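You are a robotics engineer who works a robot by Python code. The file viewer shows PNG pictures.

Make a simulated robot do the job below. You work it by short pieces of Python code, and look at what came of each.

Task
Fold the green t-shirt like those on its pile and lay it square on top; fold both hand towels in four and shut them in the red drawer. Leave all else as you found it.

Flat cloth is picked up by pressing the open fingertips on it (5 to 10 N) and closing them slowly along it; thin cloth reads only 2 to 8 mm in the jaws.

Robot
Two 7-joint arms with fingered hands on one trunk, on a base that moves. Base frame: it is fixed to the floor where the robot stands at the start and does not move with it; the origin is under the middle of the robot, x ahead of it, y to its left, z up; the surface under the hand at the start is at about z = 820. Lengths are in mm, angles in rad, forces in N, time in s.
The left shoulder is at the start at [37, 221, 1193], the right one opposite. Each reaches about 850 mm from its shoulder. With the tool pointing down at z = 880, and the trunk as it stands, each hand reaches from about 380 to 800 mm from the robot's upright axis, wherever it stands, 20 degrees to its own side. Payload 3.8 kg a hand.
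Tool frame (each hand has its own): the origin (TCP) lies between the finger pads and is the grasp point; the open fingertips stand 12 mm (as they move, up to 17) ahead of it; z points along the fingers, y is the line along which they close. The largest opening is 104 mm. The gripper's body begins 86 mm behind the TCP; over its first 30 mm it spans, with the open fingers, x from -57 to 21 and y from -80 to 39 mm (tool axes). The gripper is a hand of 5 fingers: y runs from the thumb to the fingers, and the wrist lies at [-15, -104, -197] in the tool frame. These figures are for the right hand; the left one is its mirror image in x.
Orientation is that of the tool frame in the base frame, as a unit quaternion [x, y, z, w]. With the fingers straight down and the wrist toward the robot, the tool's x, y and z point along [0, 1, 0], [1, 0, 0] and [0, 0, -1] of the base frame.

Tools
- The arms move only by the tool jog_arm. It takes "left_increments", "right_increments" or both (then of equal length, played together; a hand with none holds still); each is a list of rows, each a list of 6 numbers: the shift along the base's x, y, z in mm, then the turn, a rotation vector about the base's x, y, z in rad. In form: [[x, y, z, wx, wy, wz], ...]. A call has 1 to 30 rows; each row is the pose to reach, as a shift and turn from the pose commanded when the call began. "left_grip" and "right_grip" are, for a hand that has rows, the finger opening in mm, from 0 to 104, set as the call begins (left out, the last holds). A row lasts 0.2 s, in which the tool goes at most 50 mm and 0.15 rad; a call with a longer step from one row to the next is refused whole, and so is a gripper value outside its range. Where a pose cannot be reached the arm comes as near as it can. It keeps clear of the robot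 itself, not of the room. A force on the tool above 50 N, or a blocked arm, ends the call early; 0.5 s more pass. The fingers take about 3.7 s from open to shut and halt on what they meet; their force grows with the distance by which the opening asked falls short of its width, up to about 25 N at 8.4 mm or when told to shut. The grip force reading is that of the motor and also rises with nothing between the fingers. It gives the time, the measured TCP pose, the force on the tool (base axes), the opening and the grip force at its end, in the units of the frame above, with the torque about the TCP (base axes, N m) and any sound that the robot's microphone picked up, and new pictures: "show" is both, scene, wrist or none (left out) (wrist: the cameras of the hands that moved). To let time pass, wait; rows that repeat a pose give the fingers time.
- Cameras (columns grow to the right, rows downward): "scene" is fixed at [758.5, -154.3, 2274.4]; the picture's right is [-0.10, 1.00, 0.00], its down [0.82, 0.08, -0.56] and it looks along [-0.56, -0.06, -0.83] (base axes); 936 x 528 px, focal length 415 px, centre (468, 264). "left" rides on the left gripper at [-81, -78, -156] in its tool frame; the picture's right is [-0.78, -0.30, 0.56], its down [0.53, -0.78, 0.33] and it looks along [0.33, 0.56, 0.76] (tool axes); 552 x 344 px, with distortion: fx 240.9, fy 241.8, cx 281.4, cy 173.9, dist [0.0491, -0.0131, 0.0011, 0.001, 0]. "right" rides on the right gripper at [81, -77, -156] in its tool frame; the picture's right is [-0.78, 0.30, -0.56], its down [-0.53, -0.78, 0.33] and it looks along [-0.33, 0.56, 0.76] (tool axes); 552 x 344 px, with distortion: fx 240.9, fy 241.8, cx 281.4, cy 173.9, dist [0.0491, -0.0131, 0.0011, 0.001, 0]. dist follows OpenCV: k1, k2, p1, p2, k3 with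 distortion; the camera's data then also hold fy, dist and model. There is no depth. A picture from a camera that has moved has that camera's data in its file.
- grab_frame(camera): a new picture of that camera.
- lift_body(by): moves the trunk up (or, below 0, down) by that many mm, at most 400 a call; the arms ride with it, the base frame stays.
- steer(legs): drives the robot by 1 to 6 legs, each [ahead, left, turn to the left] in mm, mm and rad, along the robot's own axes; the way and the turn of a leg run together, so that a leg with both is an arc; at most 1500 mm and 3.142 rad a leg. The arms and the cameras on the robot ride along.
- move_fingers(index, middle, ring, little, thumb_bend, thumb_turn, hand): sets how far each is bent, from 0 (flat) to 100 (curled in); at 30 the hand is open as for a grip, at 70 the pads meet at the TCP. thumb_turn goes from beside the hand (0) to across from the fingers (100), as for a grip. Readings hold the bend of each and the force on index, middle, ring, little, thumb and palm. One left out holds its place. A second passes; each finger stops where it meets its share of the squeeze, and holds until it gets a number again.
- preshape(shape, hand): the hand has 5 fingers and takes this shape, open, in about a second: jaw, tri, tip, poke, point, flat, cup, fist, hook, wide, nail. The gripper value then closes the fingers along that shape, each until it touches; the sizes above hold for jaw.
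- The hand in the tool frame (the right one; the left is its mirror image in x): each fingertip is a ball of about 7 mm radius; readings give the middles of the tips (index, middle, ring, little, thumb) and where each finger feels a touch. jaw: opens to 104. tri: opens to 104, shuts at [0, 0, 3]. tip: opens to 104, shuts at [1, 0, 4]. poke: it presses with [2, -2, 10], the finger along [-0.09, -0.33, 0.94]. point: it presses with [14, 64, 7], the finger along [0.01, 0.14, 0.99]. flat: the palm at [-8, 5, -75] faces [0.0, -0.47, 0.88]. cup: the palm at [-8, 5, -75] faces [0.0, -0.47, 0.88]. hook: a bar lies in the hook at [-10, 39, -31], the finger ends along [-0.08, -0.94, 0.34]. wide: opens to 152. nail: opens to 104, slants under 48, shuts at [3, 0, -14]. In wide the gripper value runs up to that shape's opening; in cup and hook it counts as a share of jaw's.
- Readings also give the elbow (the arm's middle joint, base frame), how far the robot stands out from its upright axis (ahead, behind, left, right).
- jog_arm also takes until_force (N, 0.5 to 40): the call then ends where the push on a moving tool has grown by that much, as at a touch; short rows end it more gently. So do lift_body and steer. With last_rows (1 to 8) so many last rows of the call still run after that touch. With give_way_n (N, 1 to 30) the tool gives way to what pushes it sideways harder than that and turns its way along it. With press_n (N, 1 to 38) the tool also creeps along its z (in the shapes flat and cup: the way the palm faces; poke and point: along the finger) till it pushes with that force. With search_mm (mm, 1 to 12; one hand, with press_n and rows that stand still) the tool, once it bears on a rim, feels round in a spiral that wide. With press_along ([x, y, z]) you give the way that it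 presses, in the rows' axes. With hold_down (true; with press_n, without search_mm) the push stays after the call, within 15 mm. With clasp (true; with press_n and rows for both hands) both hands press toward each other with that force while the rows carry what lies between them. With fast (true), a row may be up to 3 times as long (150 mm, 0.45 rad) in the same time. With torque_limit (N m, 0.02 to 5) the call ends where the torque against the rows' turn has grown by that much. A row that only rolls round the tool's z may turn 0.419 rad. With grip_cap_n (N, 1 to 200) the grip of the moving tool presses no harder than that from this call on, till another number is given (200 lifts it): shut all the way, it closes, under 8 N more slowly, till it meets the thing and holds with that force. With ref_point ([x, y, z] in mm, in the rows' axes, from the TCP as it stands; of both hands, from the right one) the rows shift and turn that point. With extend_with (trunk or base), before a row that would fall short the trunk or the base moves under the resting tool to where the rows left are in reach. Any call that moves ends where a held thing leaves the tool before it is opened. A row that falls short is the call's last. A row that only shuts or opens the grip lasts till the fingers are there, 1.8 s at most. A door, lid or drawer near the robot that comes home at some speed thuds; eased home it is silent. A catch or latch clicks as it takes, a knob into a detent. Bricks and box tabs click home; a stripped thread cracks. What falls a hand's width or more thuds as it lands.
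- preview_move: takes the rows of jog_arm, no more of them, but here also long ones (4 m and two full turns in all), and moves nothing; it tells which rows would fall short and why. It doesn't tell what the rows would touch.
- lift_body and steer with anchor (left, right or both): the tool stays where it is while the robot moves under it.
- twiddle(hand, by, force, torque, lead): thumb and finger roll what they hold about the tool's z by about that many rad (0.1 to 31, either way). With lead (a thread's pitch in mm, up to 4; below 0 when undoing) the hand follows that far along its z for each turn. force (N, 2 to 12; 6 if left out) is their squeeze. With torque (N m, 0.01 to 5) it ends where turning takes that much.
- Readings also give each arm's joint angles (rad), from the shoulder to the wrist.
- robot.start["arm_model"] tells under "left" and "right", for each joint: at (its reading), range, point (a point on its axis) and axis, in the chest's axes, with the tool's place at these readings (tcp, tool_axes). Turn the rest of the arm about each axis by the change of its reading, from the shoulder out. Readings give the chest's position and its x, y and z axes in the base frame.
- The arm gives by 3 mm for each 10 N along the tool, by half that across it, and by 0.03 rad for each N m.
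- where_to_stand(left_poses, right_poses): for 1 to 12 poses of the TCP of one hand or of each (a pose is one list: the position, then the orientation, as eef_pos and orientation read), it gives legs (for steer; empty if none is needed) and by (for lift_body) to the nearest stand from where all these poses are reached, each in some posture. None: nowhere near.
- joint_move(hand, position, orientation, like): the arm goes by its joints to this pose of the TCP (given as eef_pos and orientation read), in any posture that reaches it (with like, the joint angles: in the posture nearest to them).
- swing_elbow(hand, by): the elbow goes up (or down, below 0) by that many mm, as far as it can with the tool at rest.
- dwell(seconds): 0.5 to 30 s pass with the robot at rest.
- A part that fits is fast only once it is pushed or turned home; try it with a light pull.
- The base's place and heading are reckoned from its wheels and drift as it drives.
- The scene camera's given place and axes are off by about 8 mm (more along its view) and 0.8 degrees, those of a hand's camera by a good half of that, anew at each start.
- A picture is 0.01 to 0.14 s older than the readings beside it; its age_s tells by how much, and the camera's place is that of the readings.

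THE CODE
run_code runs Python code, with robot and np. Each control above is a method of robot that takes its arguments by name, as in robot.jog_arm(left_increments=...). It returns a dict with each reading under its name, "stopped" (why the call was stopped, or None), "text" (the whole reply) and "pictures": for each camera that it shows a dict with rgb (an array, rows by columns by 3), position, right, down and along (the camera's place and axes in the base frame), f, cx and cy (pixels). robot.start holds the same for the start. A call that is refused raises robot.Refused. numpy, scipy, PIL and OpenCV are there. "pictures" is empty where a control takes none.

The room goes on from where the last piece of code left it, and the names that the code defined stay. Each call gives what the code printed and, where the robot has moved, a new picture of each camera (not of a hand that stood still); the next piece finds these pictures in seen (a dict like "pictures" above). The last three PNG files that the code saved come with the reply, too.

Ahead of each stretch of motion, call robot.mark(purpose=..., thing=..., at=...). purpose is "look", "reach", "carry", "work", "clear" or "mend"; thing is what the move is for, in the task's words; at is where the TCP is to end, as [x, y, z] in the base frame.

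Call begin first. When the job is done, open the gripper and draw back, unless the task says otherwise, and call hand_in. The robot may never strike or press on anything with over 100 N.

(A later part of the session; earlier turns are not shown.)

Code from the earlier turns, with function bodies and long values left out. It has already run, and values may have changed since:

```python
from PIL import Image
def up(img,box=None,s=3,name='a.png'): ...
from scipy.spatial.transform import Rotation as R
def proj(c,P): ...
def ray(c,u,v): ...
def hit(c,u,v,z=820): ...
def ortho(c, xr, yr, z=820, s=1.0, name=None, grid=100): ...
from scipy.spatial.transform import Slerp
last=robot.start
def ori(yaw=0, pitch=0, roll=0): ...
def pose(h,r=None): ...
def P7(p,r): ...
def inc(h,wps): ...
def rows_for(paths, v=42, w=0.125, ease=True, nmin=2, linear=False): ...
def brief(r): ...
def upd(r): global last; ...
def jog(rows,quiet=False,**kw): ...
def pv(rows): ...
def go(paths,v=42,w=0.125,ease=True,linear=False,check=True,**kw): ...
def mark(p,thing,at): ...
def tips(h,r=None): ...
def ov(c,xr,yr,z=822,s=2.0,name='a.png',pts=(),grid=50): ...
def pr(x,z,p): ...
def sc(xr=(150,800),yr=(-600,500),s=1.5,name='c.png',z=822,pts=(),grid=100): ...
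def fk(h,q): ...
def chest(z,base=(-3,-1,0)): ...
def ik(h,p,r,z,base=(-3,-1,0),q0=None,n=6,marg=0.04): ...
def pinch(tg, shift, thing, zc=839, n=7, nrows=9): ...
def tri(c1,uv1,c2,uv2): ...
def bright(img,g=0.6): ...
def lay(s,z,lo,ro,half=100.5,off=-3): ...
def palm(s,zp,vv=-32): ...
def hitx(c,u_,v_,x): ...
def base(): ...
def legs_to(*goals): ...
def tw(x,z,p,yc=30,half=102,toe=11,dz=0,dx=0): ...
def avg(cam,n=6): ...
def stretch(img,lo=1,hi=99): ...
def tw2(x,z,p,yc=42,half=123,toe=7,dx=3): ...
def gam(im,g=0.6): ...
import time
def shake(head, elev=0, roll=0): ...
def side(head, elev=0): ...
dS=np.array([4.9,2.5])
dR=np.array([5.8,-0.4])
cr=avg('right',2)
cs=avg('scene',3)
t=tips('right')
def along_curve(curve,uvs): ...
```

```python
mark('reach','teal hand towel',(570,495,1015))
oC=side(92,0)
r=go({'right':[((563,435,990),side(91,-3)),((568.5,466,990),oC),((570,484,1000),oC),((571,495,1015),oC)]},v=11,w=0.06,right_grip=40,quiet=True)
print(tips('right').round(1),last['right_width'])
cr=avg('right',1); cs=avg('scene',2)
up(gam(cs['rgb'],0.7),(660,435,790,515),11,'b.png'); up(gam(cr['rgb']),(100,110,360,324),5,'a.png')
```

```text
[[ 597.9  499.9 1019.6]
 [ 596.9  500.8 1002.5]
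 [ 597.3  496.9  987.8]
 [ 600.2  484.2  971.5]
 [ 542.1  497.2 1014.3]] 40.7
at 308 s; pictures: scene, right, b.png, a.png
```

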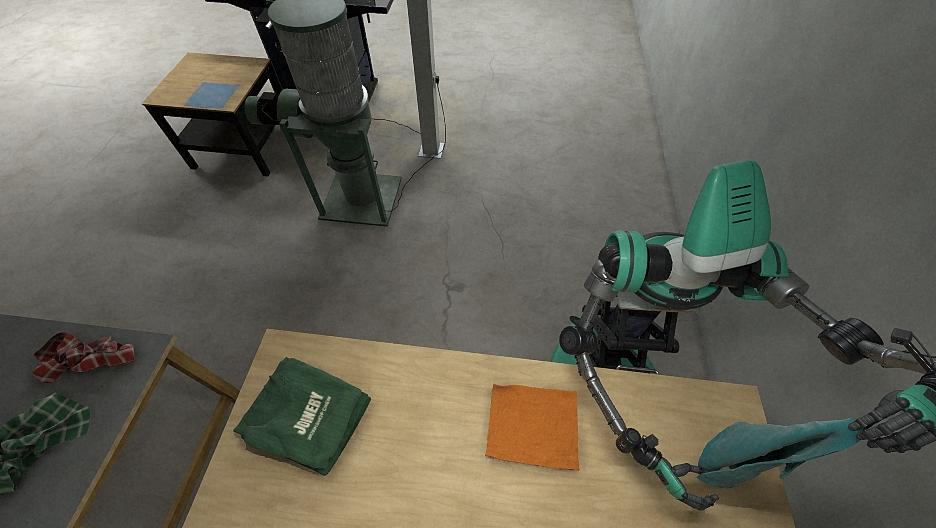

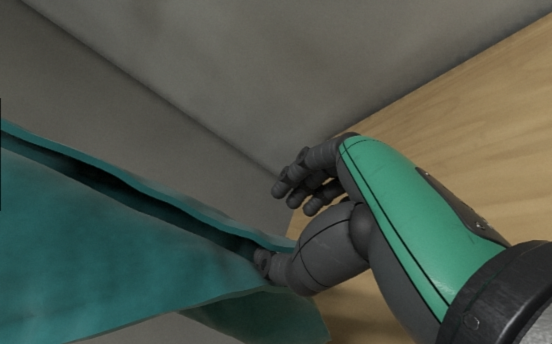

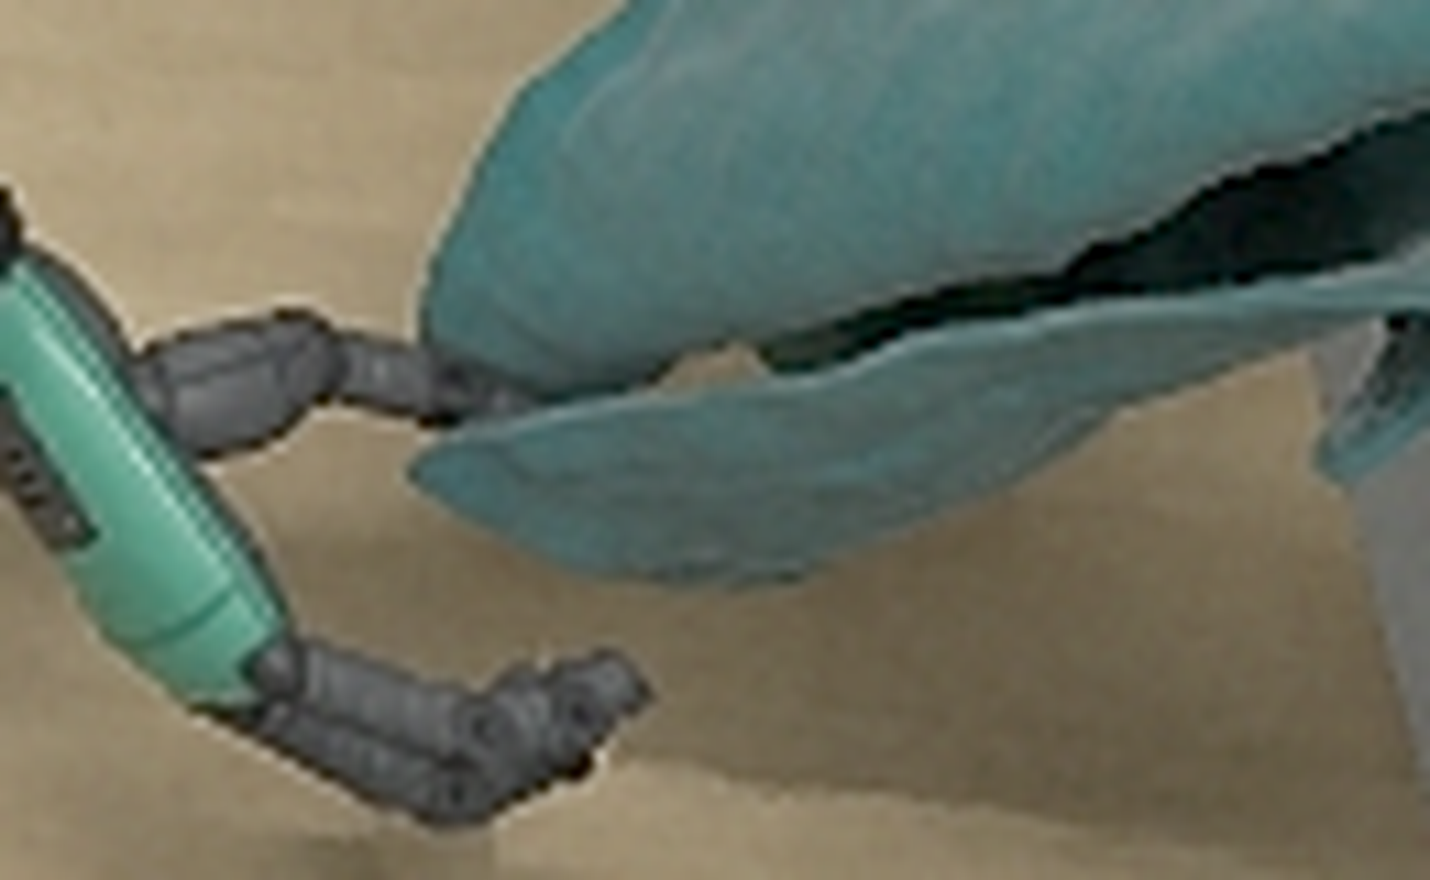

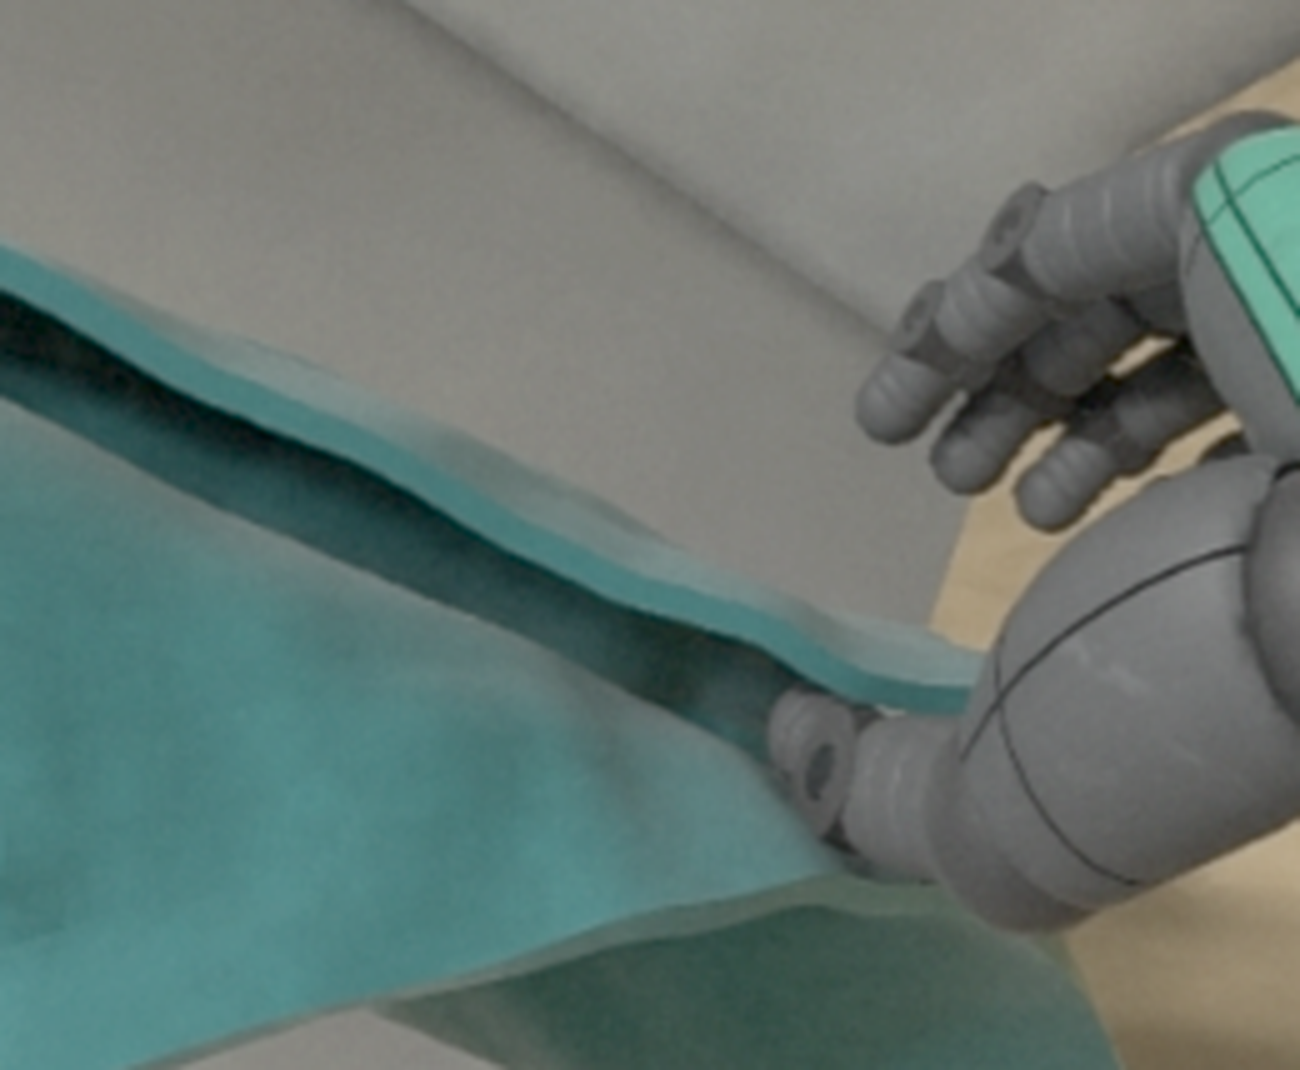

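```python
mark('work','teal hand towel',(557,496,1015))
r=jog({'right':[[-14*min(1,(i+1)/7),1.5*min(1,(i+1)/7),0,0,0,0] for i in range(10)]},right_grip=0)
print(tips('right').round(1))
cr=avg('right',1); cs=avg('scene',2)
up(gam(cs['rgb'],0.7),(660,435,790,515),11,'b.png'); up(gam(cr['rgb']),(100,110,360,324),5,'a.png')
```

```text
t=311.0 stopped=None base=[-60.1, 473.0, 0.03] chest=[-64.0, 474.5, 1199.1]
 left: p=[520.1, 544.7, 1480.3] q=[0.878, 0.252, 0.111, 0.392] F=[0.0, -3.6, -3.9] w=0.0 gf=25.2 ff=[0.0, 0.0, 0.0, 0.0, 0.0, 0.1] j=[1.852, 0.401, -0.609, 1.068, 1.693, -1.147, -0.319] el=[232.1, 802.9, 1271.1]
 right: p=[557.0, 496.1, 1014.5] q=[-0.493, -0.508, -0.49, 0.509] F=[0.2, -0.8, -0.1] w=0.0 gf=25.8 ff=[0.1, 0.1, 0.0, 0.0, 0.0, 0.0] j=[0.684, 0.403, -0.592, 1.379, 1.948, -0.497, 0.283] el=[158.9, 160.2, 981.1]
 >> right joints allow a turn about the tool's z of: [1.92, -1.047]
[[ 562.5  501.1 1021. ]
 [ 558.5  501.8 1002.5]
 [ 557.1  495.6  987.3]
 [ 558.2  483.4  971.5]
 [ 548.2  500.2 1014.3]]
at 311 s; pictures: scene, right, b.png, a.png
```

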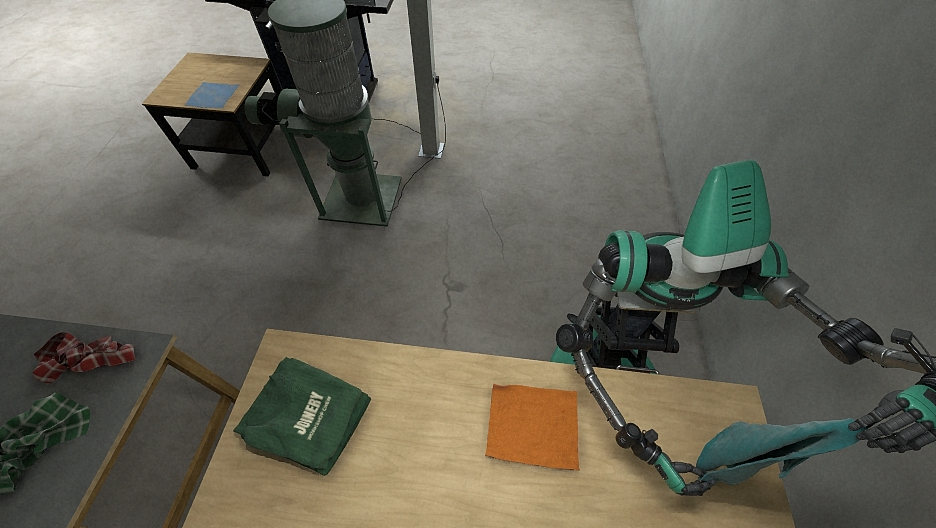

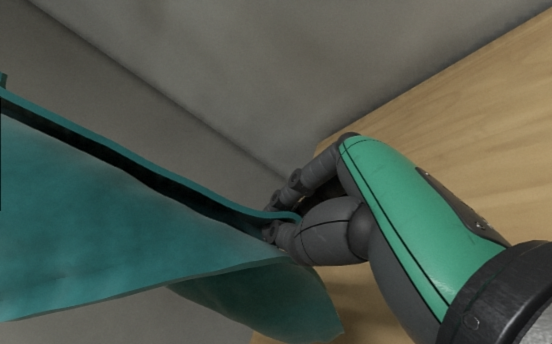

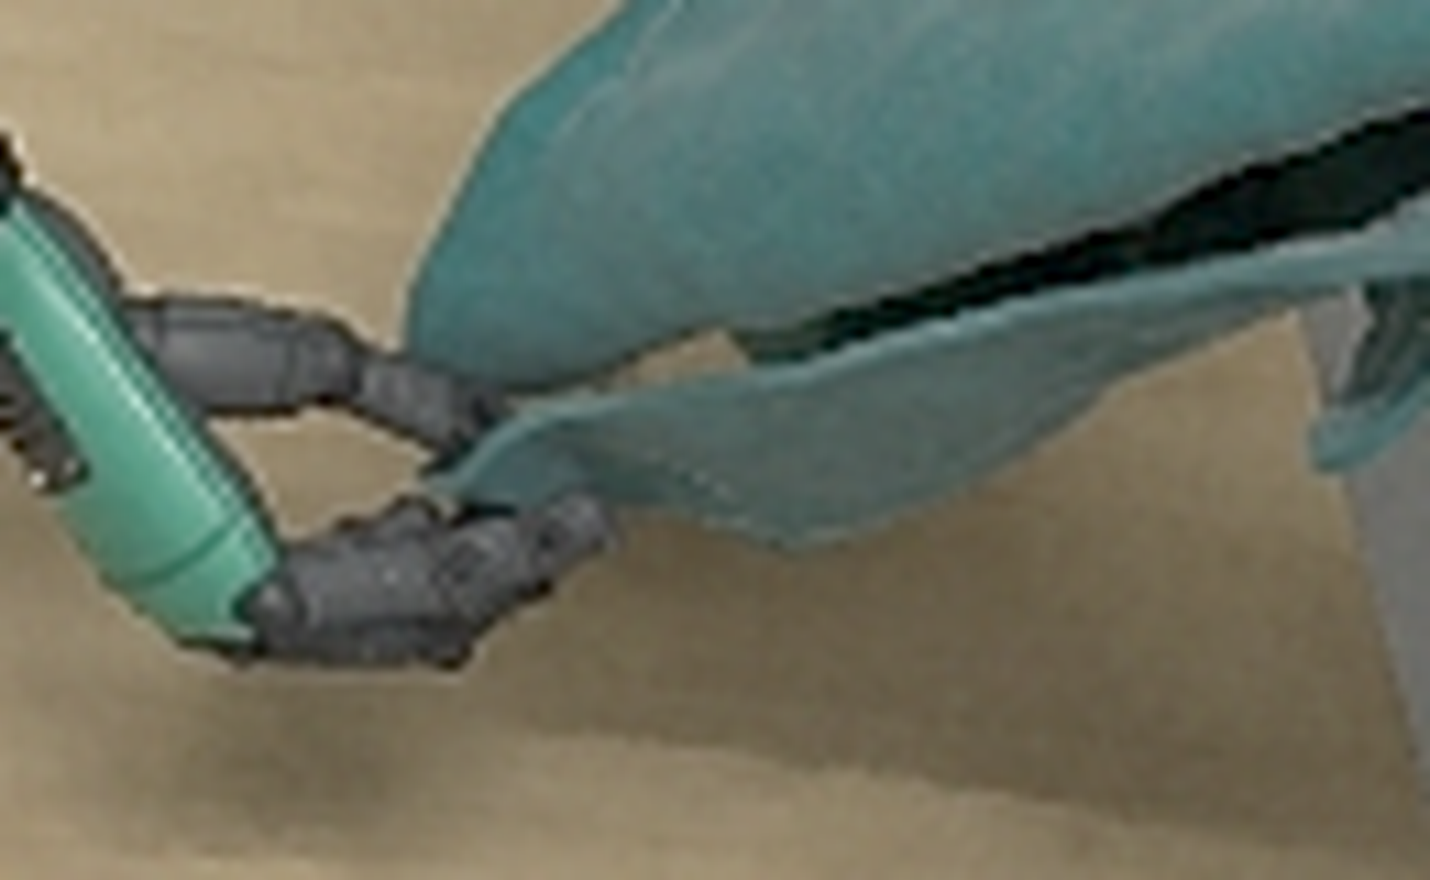

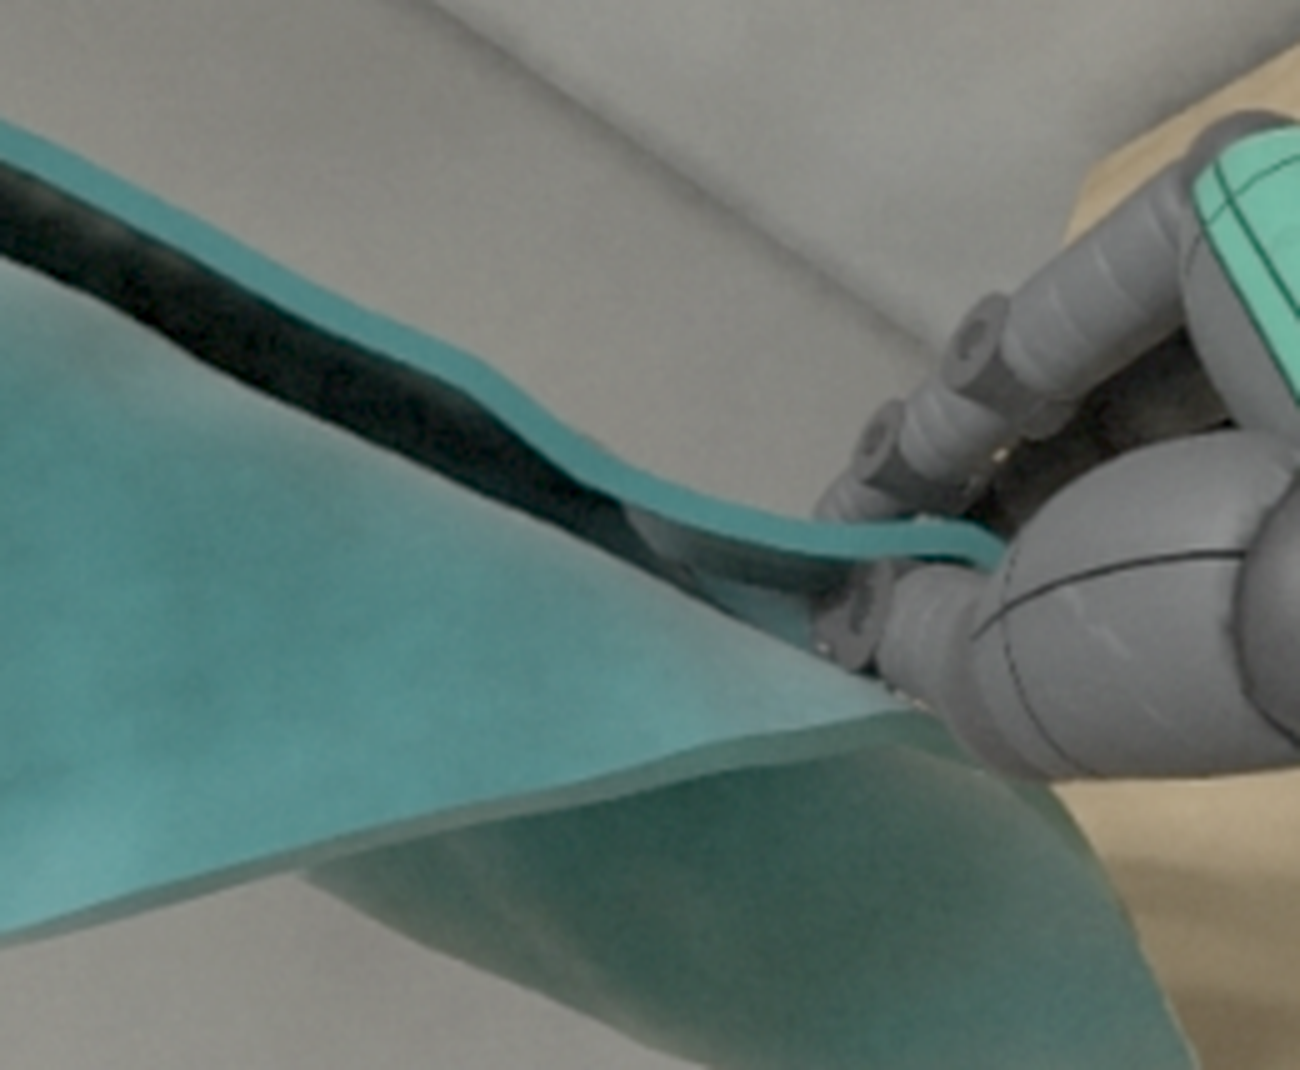

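```python
mark('work','teal hand towel',(545,690,1165))
r=upd(robot.steer(legs=legs_to((-130,435,0.0)))); brief(r)
pl,rl=pose('left'); pr_,rr=pose('right'); print(pl,pr_,np.linalg.norm(pl-pr_))
oLf=ori(-40,42)*R.from_euler('z',0,degrees=True); 
# roll the left hand toward index-down
for s in (25,-25):
    o=ori(-40,42)*R.from_euler('z',s,degrees=True); print(s,'hem dir',(-o.as_matrix()[:,0]).round(2))
```

```text
t=313.2 stopped=None base=[-132.2, 434.9, 0.003] chest=[-133.9, 435.2, 1199.2]
 left: p=[452.6, 488.5, 1479.0] q=[0.882, 0.239, 0.106, 0.392] F=[0.4, -2.9, -3.7] w=0.0 gf=25.6 ff=[0.1, 0.0, 0.0, 0.0, 0.0, 0.1] j=[1.854, 0.4, -0.611, 1.065, 1.691, -1.148, -0.323] el=[170.0, 754.0, 1272.0]
 right: p=[487.1, 439.4, 1013.5] q=[-0.499, -0.501, -0.498, 0.502] F=[0.4, -1.3, 0.1] w=0.0 gf=25.4 ff=[0.0, 0.0, 0.0, 0.0, 0.0, 0.1] j=[0.682, 0.4, -0.588, 1.375, 1.951, -0.501, 0.274] el=[79.0, 115.9, 980.8]
[ 452.6  488.5 1479. ] [ 487.1  439.4 1013.5] 469.3520107552539
25 hem dir [-0.82 -0.49 -0.28]
-25 hem dir [-0.34 -0.9   0.28]
at 313 s; pictures: scene, right, left
```

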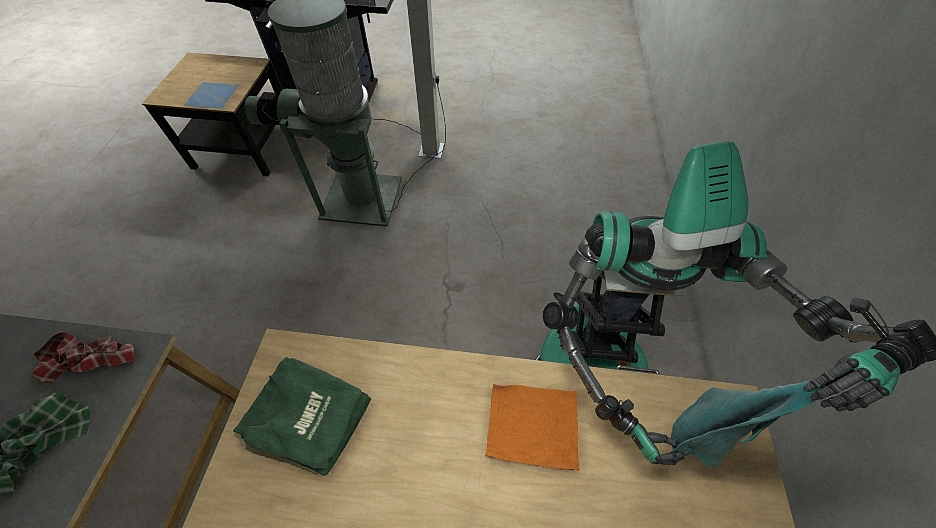

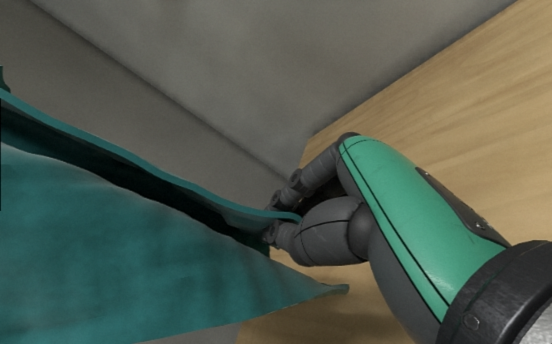

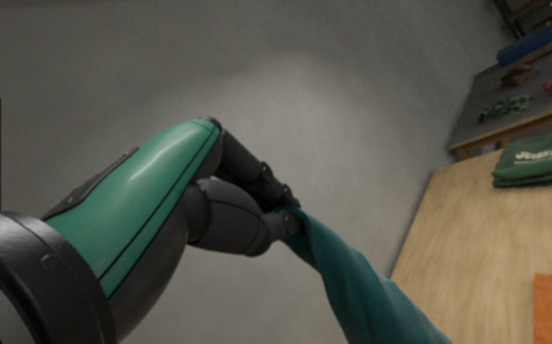

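```python
oLf=ori(-45,45)*R.from_euler('z',25,degrees=True); oRf=ori(10,30)
sl=Slerp([0,1],R.concatenate([rl,oLf])); sr=Slerp([0,1],R.concatenate([rr,oRf]))
WL=[];WR=[]
for t in (0.2,0.4,0.6,0.8,1):
    a=np.radians(6+84*t); d=468-8*t; dx=-34*(1-t)
    c=np.array([470+55*t,464+6*t,1246-76*t**1.6]); v=np.array([dx,d*np.sin(a),d*np.cos(a)]); v*=d/np.linalg.norm(v)
    WL.append((c+v/2,sl(t))); WR.append((c-v/2,sr(t)))
print([w[0].round() for w in WL],[w[0].round() for w in WR])
r=go({'left':WL,'right':WR},v=28,w=0.1)
time.sleep(1)
cr=avg('right',1); cl=avg('left',1); cs=avg('scene',2)
Image.fromarray(gam(np.hstack([cl['rgb'],cr['rgb']]))).resize((1656,516),Image.LANCZOS).save('a.png')
up(gam(cs['rgb'],0.7),(560,360,900,528),4.5,'b.png')
```

```text
[array([ 467.,  555., 1455.]), array([ 482.,  614., 1407.]), array([ 496.,  660., 1341.]), array([ 511.,  690., 1260.]), array([ 525.,  700., 1170.])] [array([ 495.,  375., 1026.]), array([ 502.,  318., 1050.]), array([ 510.,  275., 1084.]), array([ 517.,  248., 1126.]), array([ 525.,  240., 1170.])]
t=319.4 stopped=None base=[-132.0, 434.9, 0.003] chest=[-134.6, 435.1, 1198.3]
 left: p=[523.9, 699.9, 1170.4] q=[0.91, 0.161, 0.22, 0.313] F=[-0.3, -5.3, -2.8] w=0.0 gf=24.9 ff=[0.0, 0.0, 0.0, 0.0, 0.1, 0.0] j=[1.201, 0.696, -0.368, 1.047, 1.925, -1.285, -1.307] el=[123.2, 835.1, 1115.9]
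 right: p=[524.4, 240.6, 1170.7] q=[0.62, 0.74, 0.198, 0.168] F=[0.1, 1.8, -0.4] w=0.0 gf=25.3 ff=[0.1, 0.0, 0.1, 0.0, 0.0, 0.0] j=[1.347, 0.862, -0.888, 1.74, 0.777, -1.038, 0.627] el=[108.1, 7.0, 1148.0]
 >> left joints allow a turn about the tool's z of: [0.524, -3.84]
 >> right joints allow a turn about the tool's z of: [2.618, -2.094]
at 321 s; pictures: scene, right, left, a.png, b.png
```

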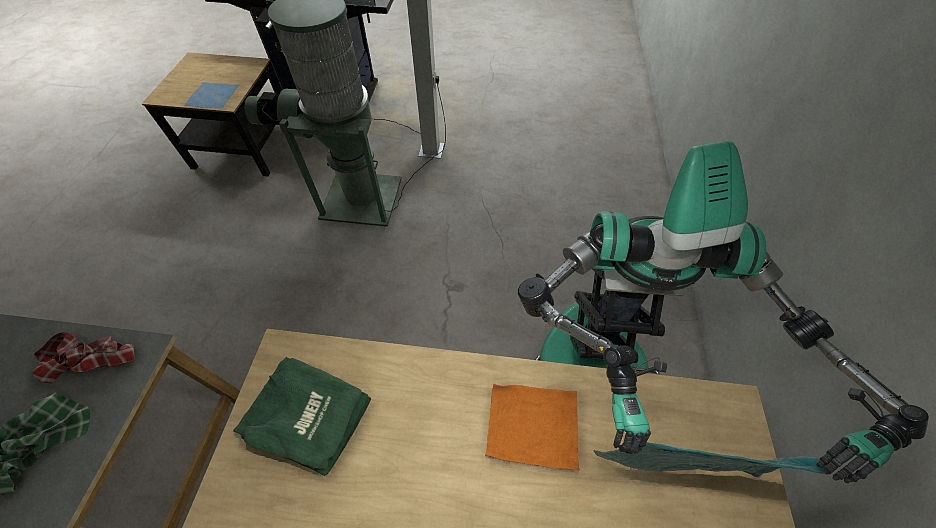

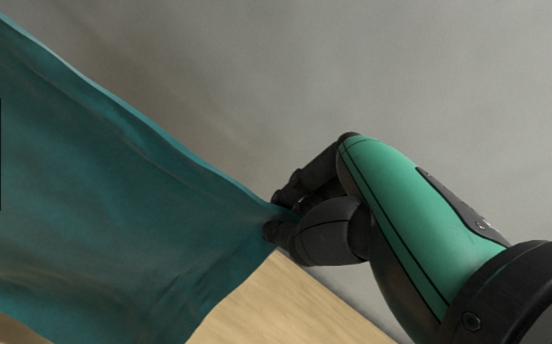

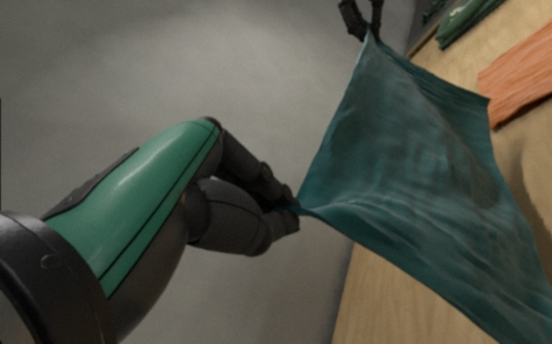

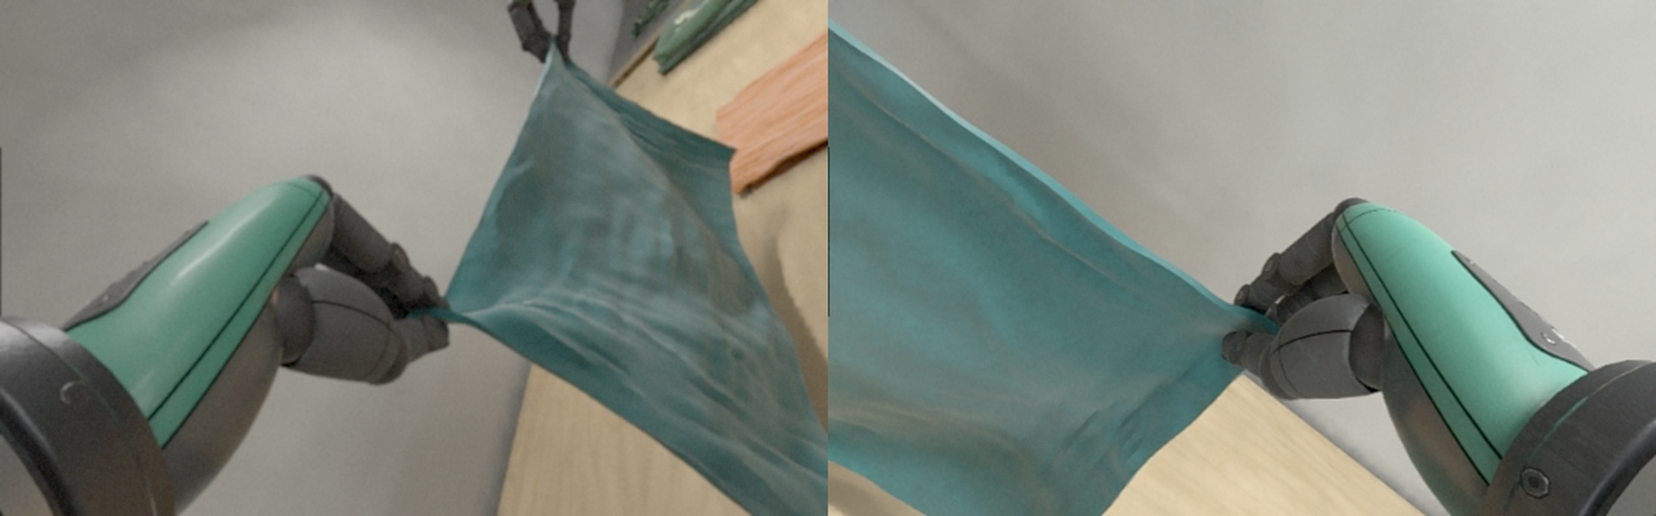

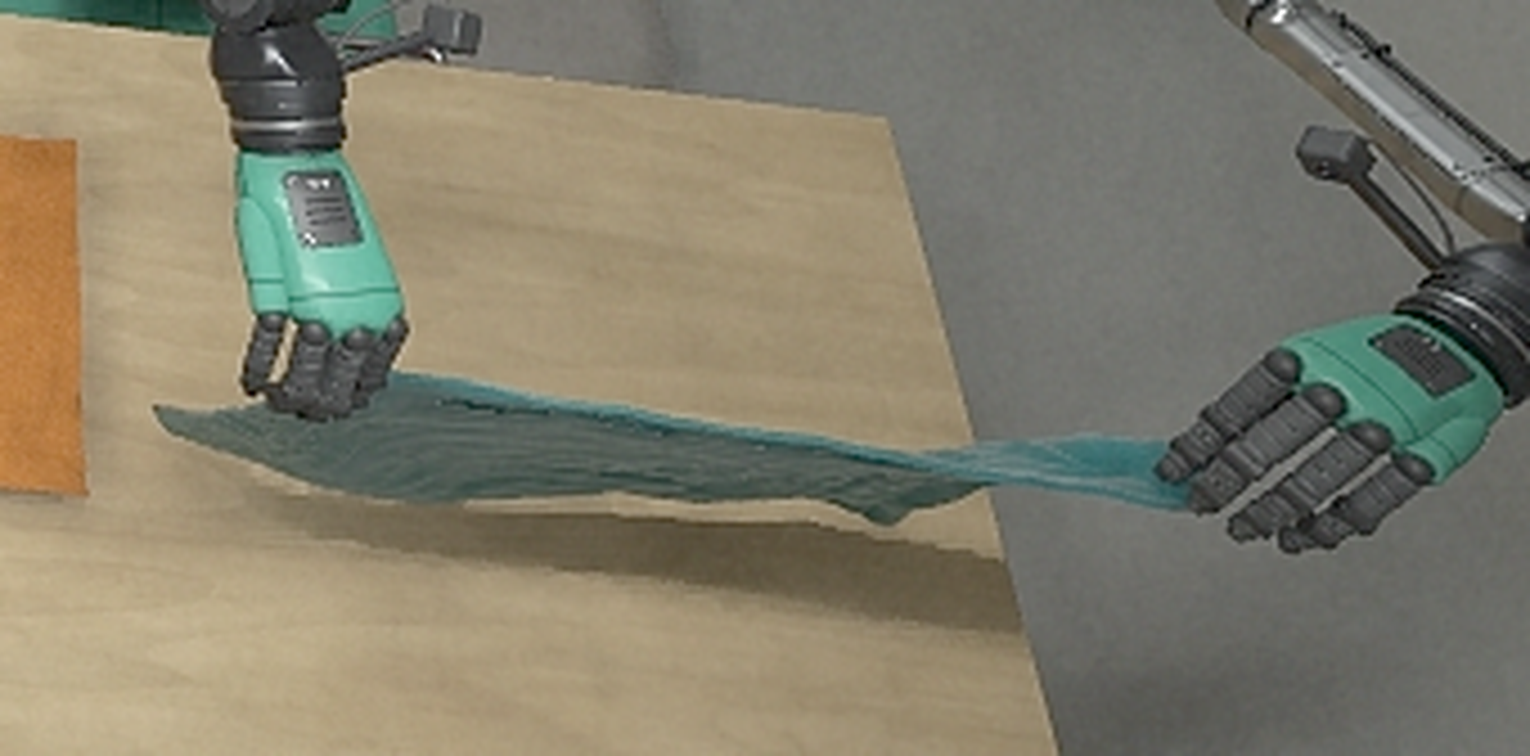

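```python
p,e=tri(cs,np.array((594,450.5))+dS,cl,np.array((490,98))); print('D',p,e)
def oLp(y,p,r): return ori(y,p)*R.from_euler('z',r,degrees=True)
WL=[((522,700,1118),oLp(-45,44,25)),((455,700,1045),oLp(-45,42,25)),((340,700,940),oLp(-45,38,25)),((238,699,858),oLp(-45,34,25))]
WR=[((522,241,1118),ori(11,30)),((455,241,1043),ori(13,29)),((340,241,936),ori(16,27)),((238,242,849),ori(19,25))]
rows=rows_for({'left':WL,'right':WR},v=30,w=0.1); r=pv(rows); print(r['left fingertips at the last pose, as now bent (base frame)'],r['right fingertips at the last pose, as now bent (base frame)'])
print(ik('left',*WL[-1],1199,(-132,435,0),q0=last['left_joint angles'],n=1),ik('right',*WR[-1],1199,(-132,435,0),q0=last['right_joint angles'],n=1))
```

```text
D [488. 217. 912.] 8.9
17 rows: every row is in reach
[[234.0, 692.0, 855.0], [249.0, 700.0, 858.0], [263.0, 710.0, 863.0], [271.0, 719.0, 879.0], [237.0, 704.0, 851.0]] [[243.0, 249.0, 847.0], [243.0, 230.0, 845.0], [246.0, 216.0, 849.0], [247.0, 199.0, 860.0], [232.0, 240.0, 843.0]]
(np.float64(0.0), array([-0.65,  1.1 ,  0.28,  1.97,  2.39, -0.77, -1.89]), array([-156.,  921., 1085.])) (np.float64(0.0), array([ 0.13,  1.48, -0.92,  2.43, -0.57, -0.68,  1.71]), array([ -73.,  -75., 1147.]))
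at 322 s; pictures: scene
```

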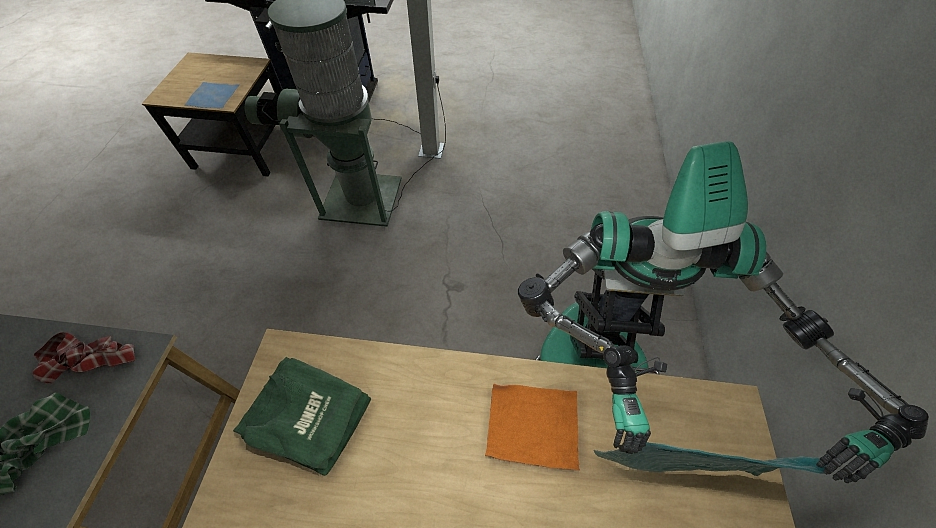

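```python
mark('work','teal hand towel',(238,699,858))
r=jog(rows)
cs=avg('scene',3); ov(cs,(150,620),(120,820),z=822,s=2,name='c.png',grid=50)
cr=avg('right',1); cl=avg('left',1)
Image.fromarray(gam(np.hstack([cl['rgb'],cr['rgb']]))).resize((1656,516),Image.LANCZOS).save('a.png')
```

```text
t=326.1 stopped=None base=[-132.0, 434.9, 0.003] chest=[-134.9, 435.0, 1199.3]
 left: p=[237.5, 698.5, 858.8] q=[0.941, 0.166, 0.169, 0.241] F=[0.1, -3.5, -2.0] w=0.0 gf=25.6 ff=[0.0, 0.1, 0.0, 0.0, 0.0, 0.0] j=[-0.496, 0.836, 0.311, 1.97, 2.061, -0.967, -1.693] el=[-177.9, 879.0, 1023.1]
 right: p=[237.9, 241.4, 848.8] q=[0.568, 0.794, 0.179, 0.124] F=[0.4, 1.0, 0.3] w=0.0 gf=25.4 ff=[0.0, 0.0, 0.0, 0.1, 0.0, 0.1] j=[0.248, 1.489, -1.047, 2.423, -0.579, -0.679, 1.733] el=[-71.9, -75.0, 1149.0]
 >> left joints allow a turn about the tool's z of: [2.443, -0.873]
 >> right joints allow a turn about the tool's z of: [1.745, -0.524]
at 326 s; pictures: scene, right, left, c.png, a.png
```

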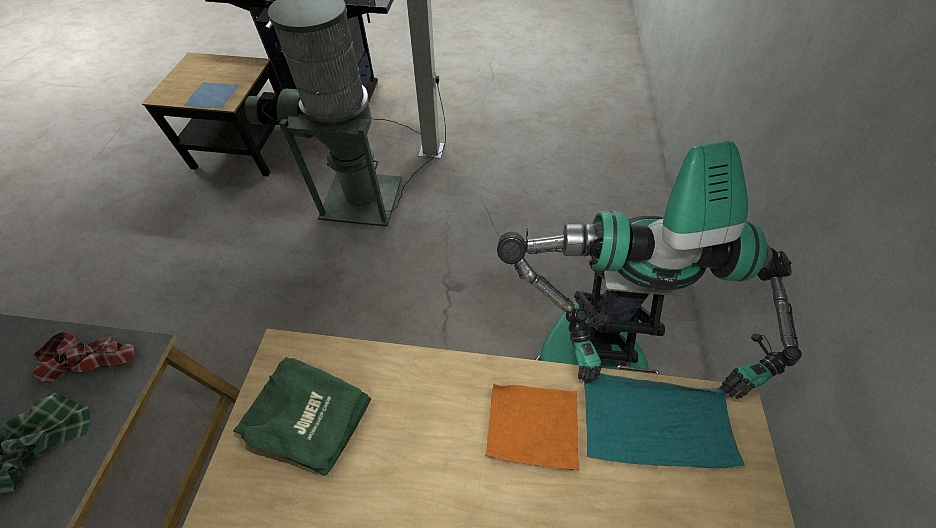

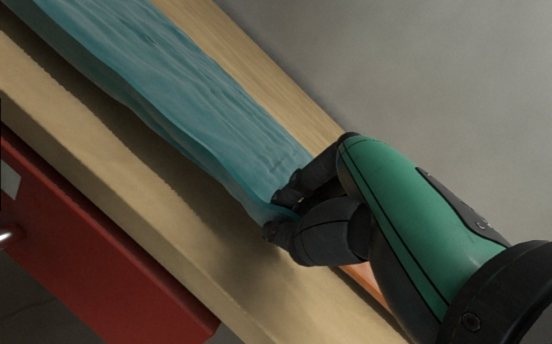

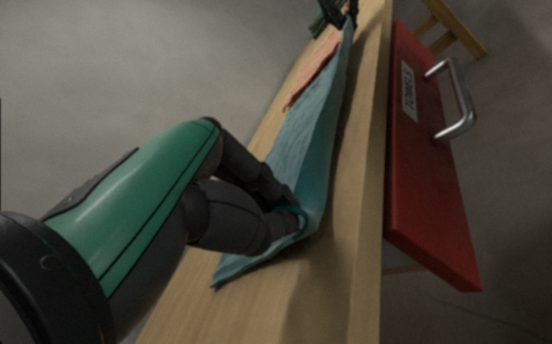

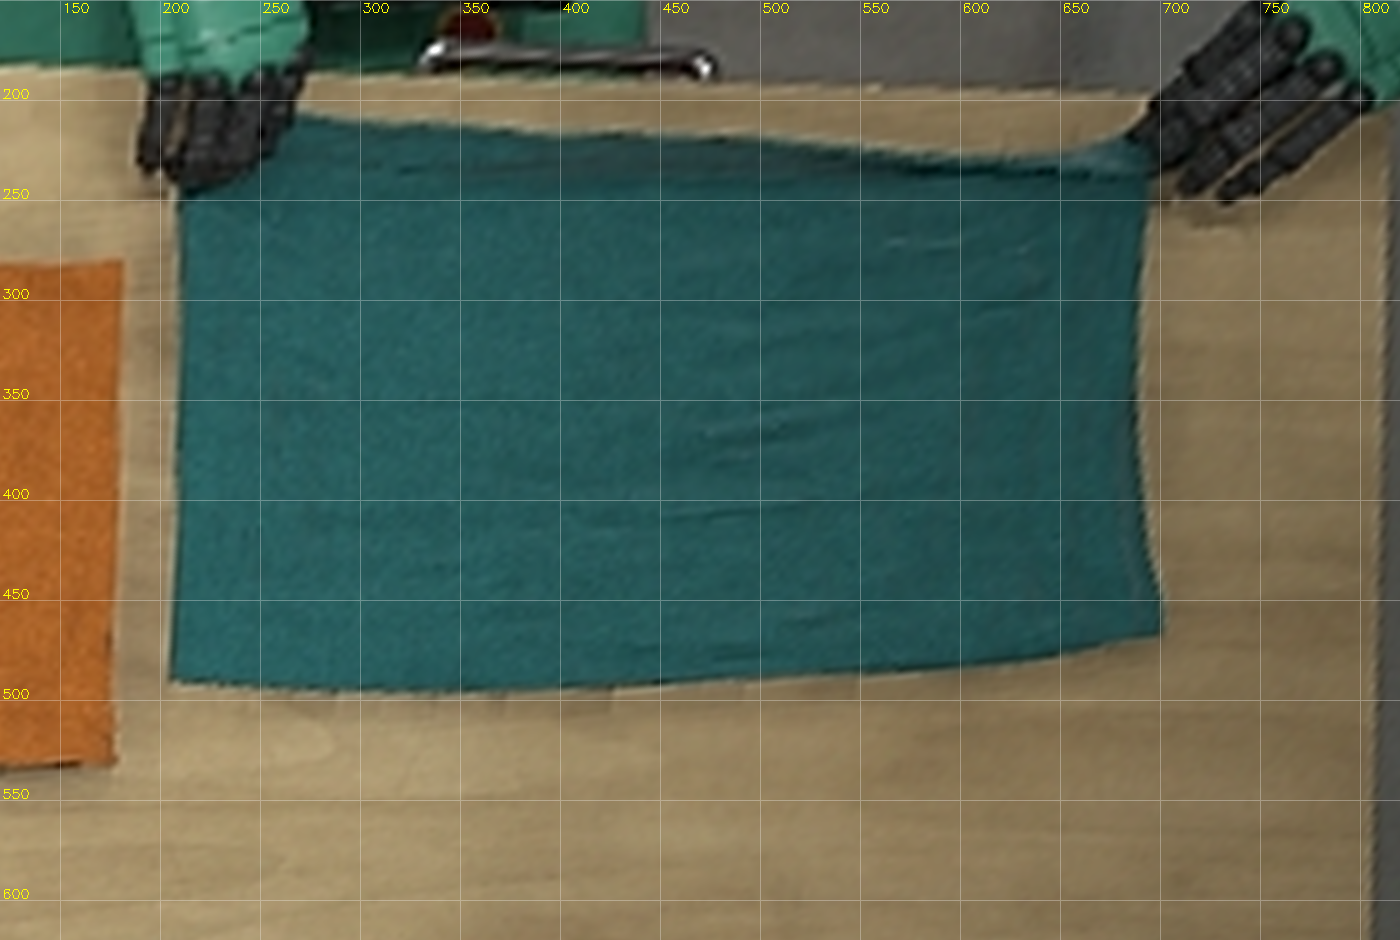

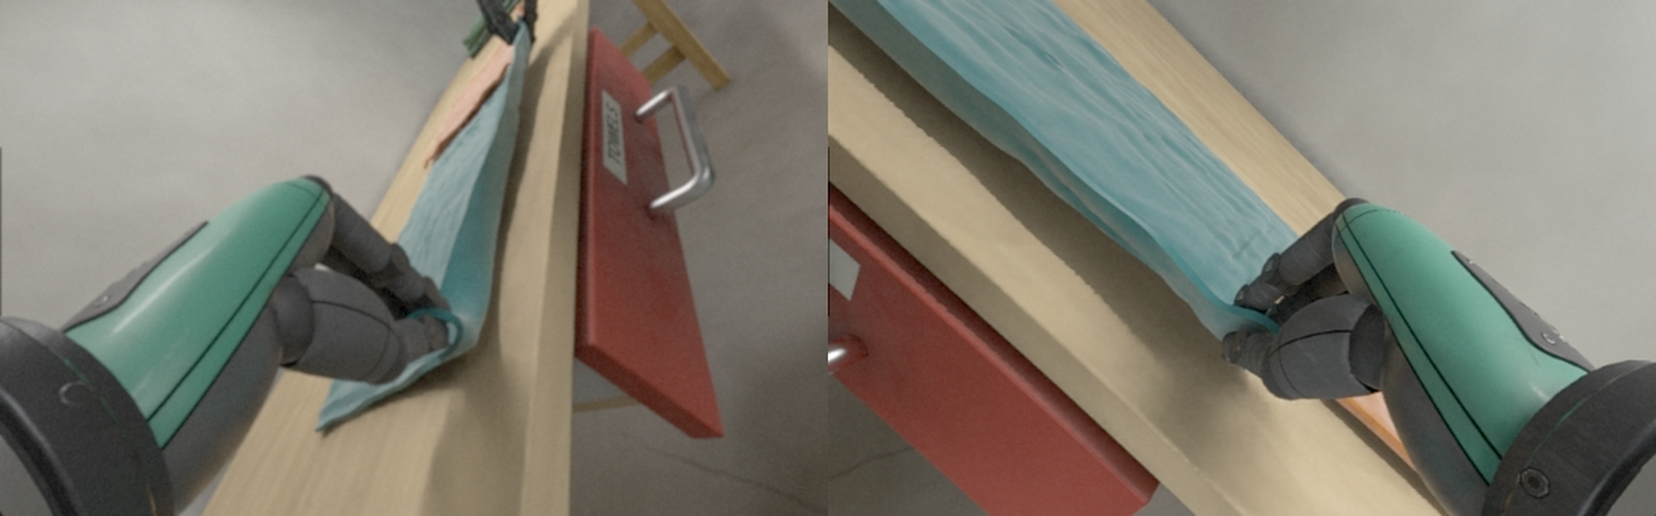

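```python
pl,rl=pose('left'); pr_,rr=pose('right')
sl=Slerp([0,1],R.concatenate([rl,ori(-90,0)])); sr=Slerp([0,1],R.concatenate([rr,ori(90,0)]))
relL=[(pl+d,rl) for d in ([0,0,0],[-4,1,0],[-14,4,0],[-28,9,3],[-42,17,12],[-48,26,32])]
relR=[(pr_+d,sr(t)) for d,t in (([0,0,-2],0),([-1,0,-4],0),([-5,0,-4],0.02),([-10,0,-1],0.06),([-13,2,8],0.12),([-13,6,24],0.2))]
rows1={'left':inc('left',relL),'right':inc('right',relR)}
full={'left':inc('left',relL+[((260,690,940),sl(0.4)),((400,540,925),sl(0.85)),((458,465,875),ori(-90,0))]),'right':inc('right',relR+[((235,300,905),sr(0.5)),((235,410,900),sr(0.9)),((235,465,875),ori(90,0))])}
r=pv(full)
for y,z in [(465,832),(370,1100),(620,850)]:
    print(y,z,ik('left',(458,y,z),ori(-90,20 if y>600 else 0),1199,(-132,435,0),n=3),ik('right',(235,y,z),ori(90,-15 if y>600 else 0),1199,(-132,435,0),n=3))
```

```text
9 rows: every row is in reach
465 832 (np.float64(0.0), array([ 1.08,  0.14, -0.77,  0.78,  1.3 , -1.34, -1.25]), array([ 163.,  677., 1053.])) (np.float64(0.0), array([ 0.61,  0.48, -0.91,  1.91,  1.07, -1.28, -0.59]), array([ 57., 101., 970.]))
370 1100 (np.float64(0.0), array([ 1.59, -0.03, -0.84,  0.7 ,  1.45, -1.56, -0.9 ]), array([ 199.,  624., 1193.])) (np.float64(0.0), array([ 1.05,  0.6 , -0.54,  2.1 ,  1.62, -1.74, -0.3 ]), array([ 125.,   61., 1072.]))
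620 850 (np.float64(0.0), array([ 1.07,  0.37, -0.53,  0.55,  1.63, -1.56, -1.71]), array([ 152.,  748., 1062.])) (np.float64(0.0), array([ 1.13, -0.04, -1.38,  1.41,  1.09, -1.29, -0.21]), array([ 160.,  254., 1052.]))
at 326 s; pictures: scene
```

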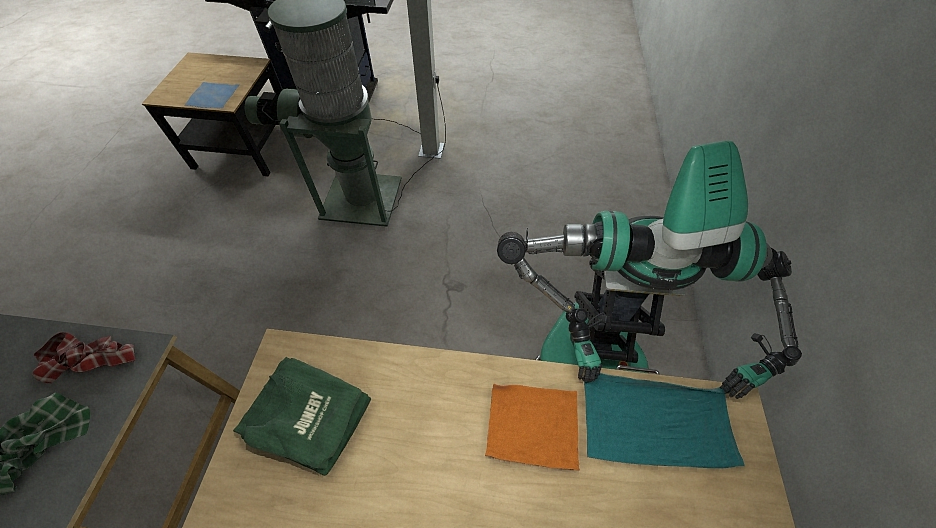

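```python
mark('clear','teal hand towel',pl+[-48,26,32])
r=jog(rows1,left_grip=30,right_grip=30,quiet=True)
cs=avg('scene',4); ov(cs,(150,620),(120,820),z=822,s=2,name='c.png',grid=50)
cr=avg('right',1); cl=avg('left',1)
Image.fromarray(gam(np.hstack([cl['rgb'],cr['rgb']]))).resize((1656,516),Image.LANCZOS).save('a.png')
```

```text
at 328 s; pictures: scene, right, left, c.png, a.png
```

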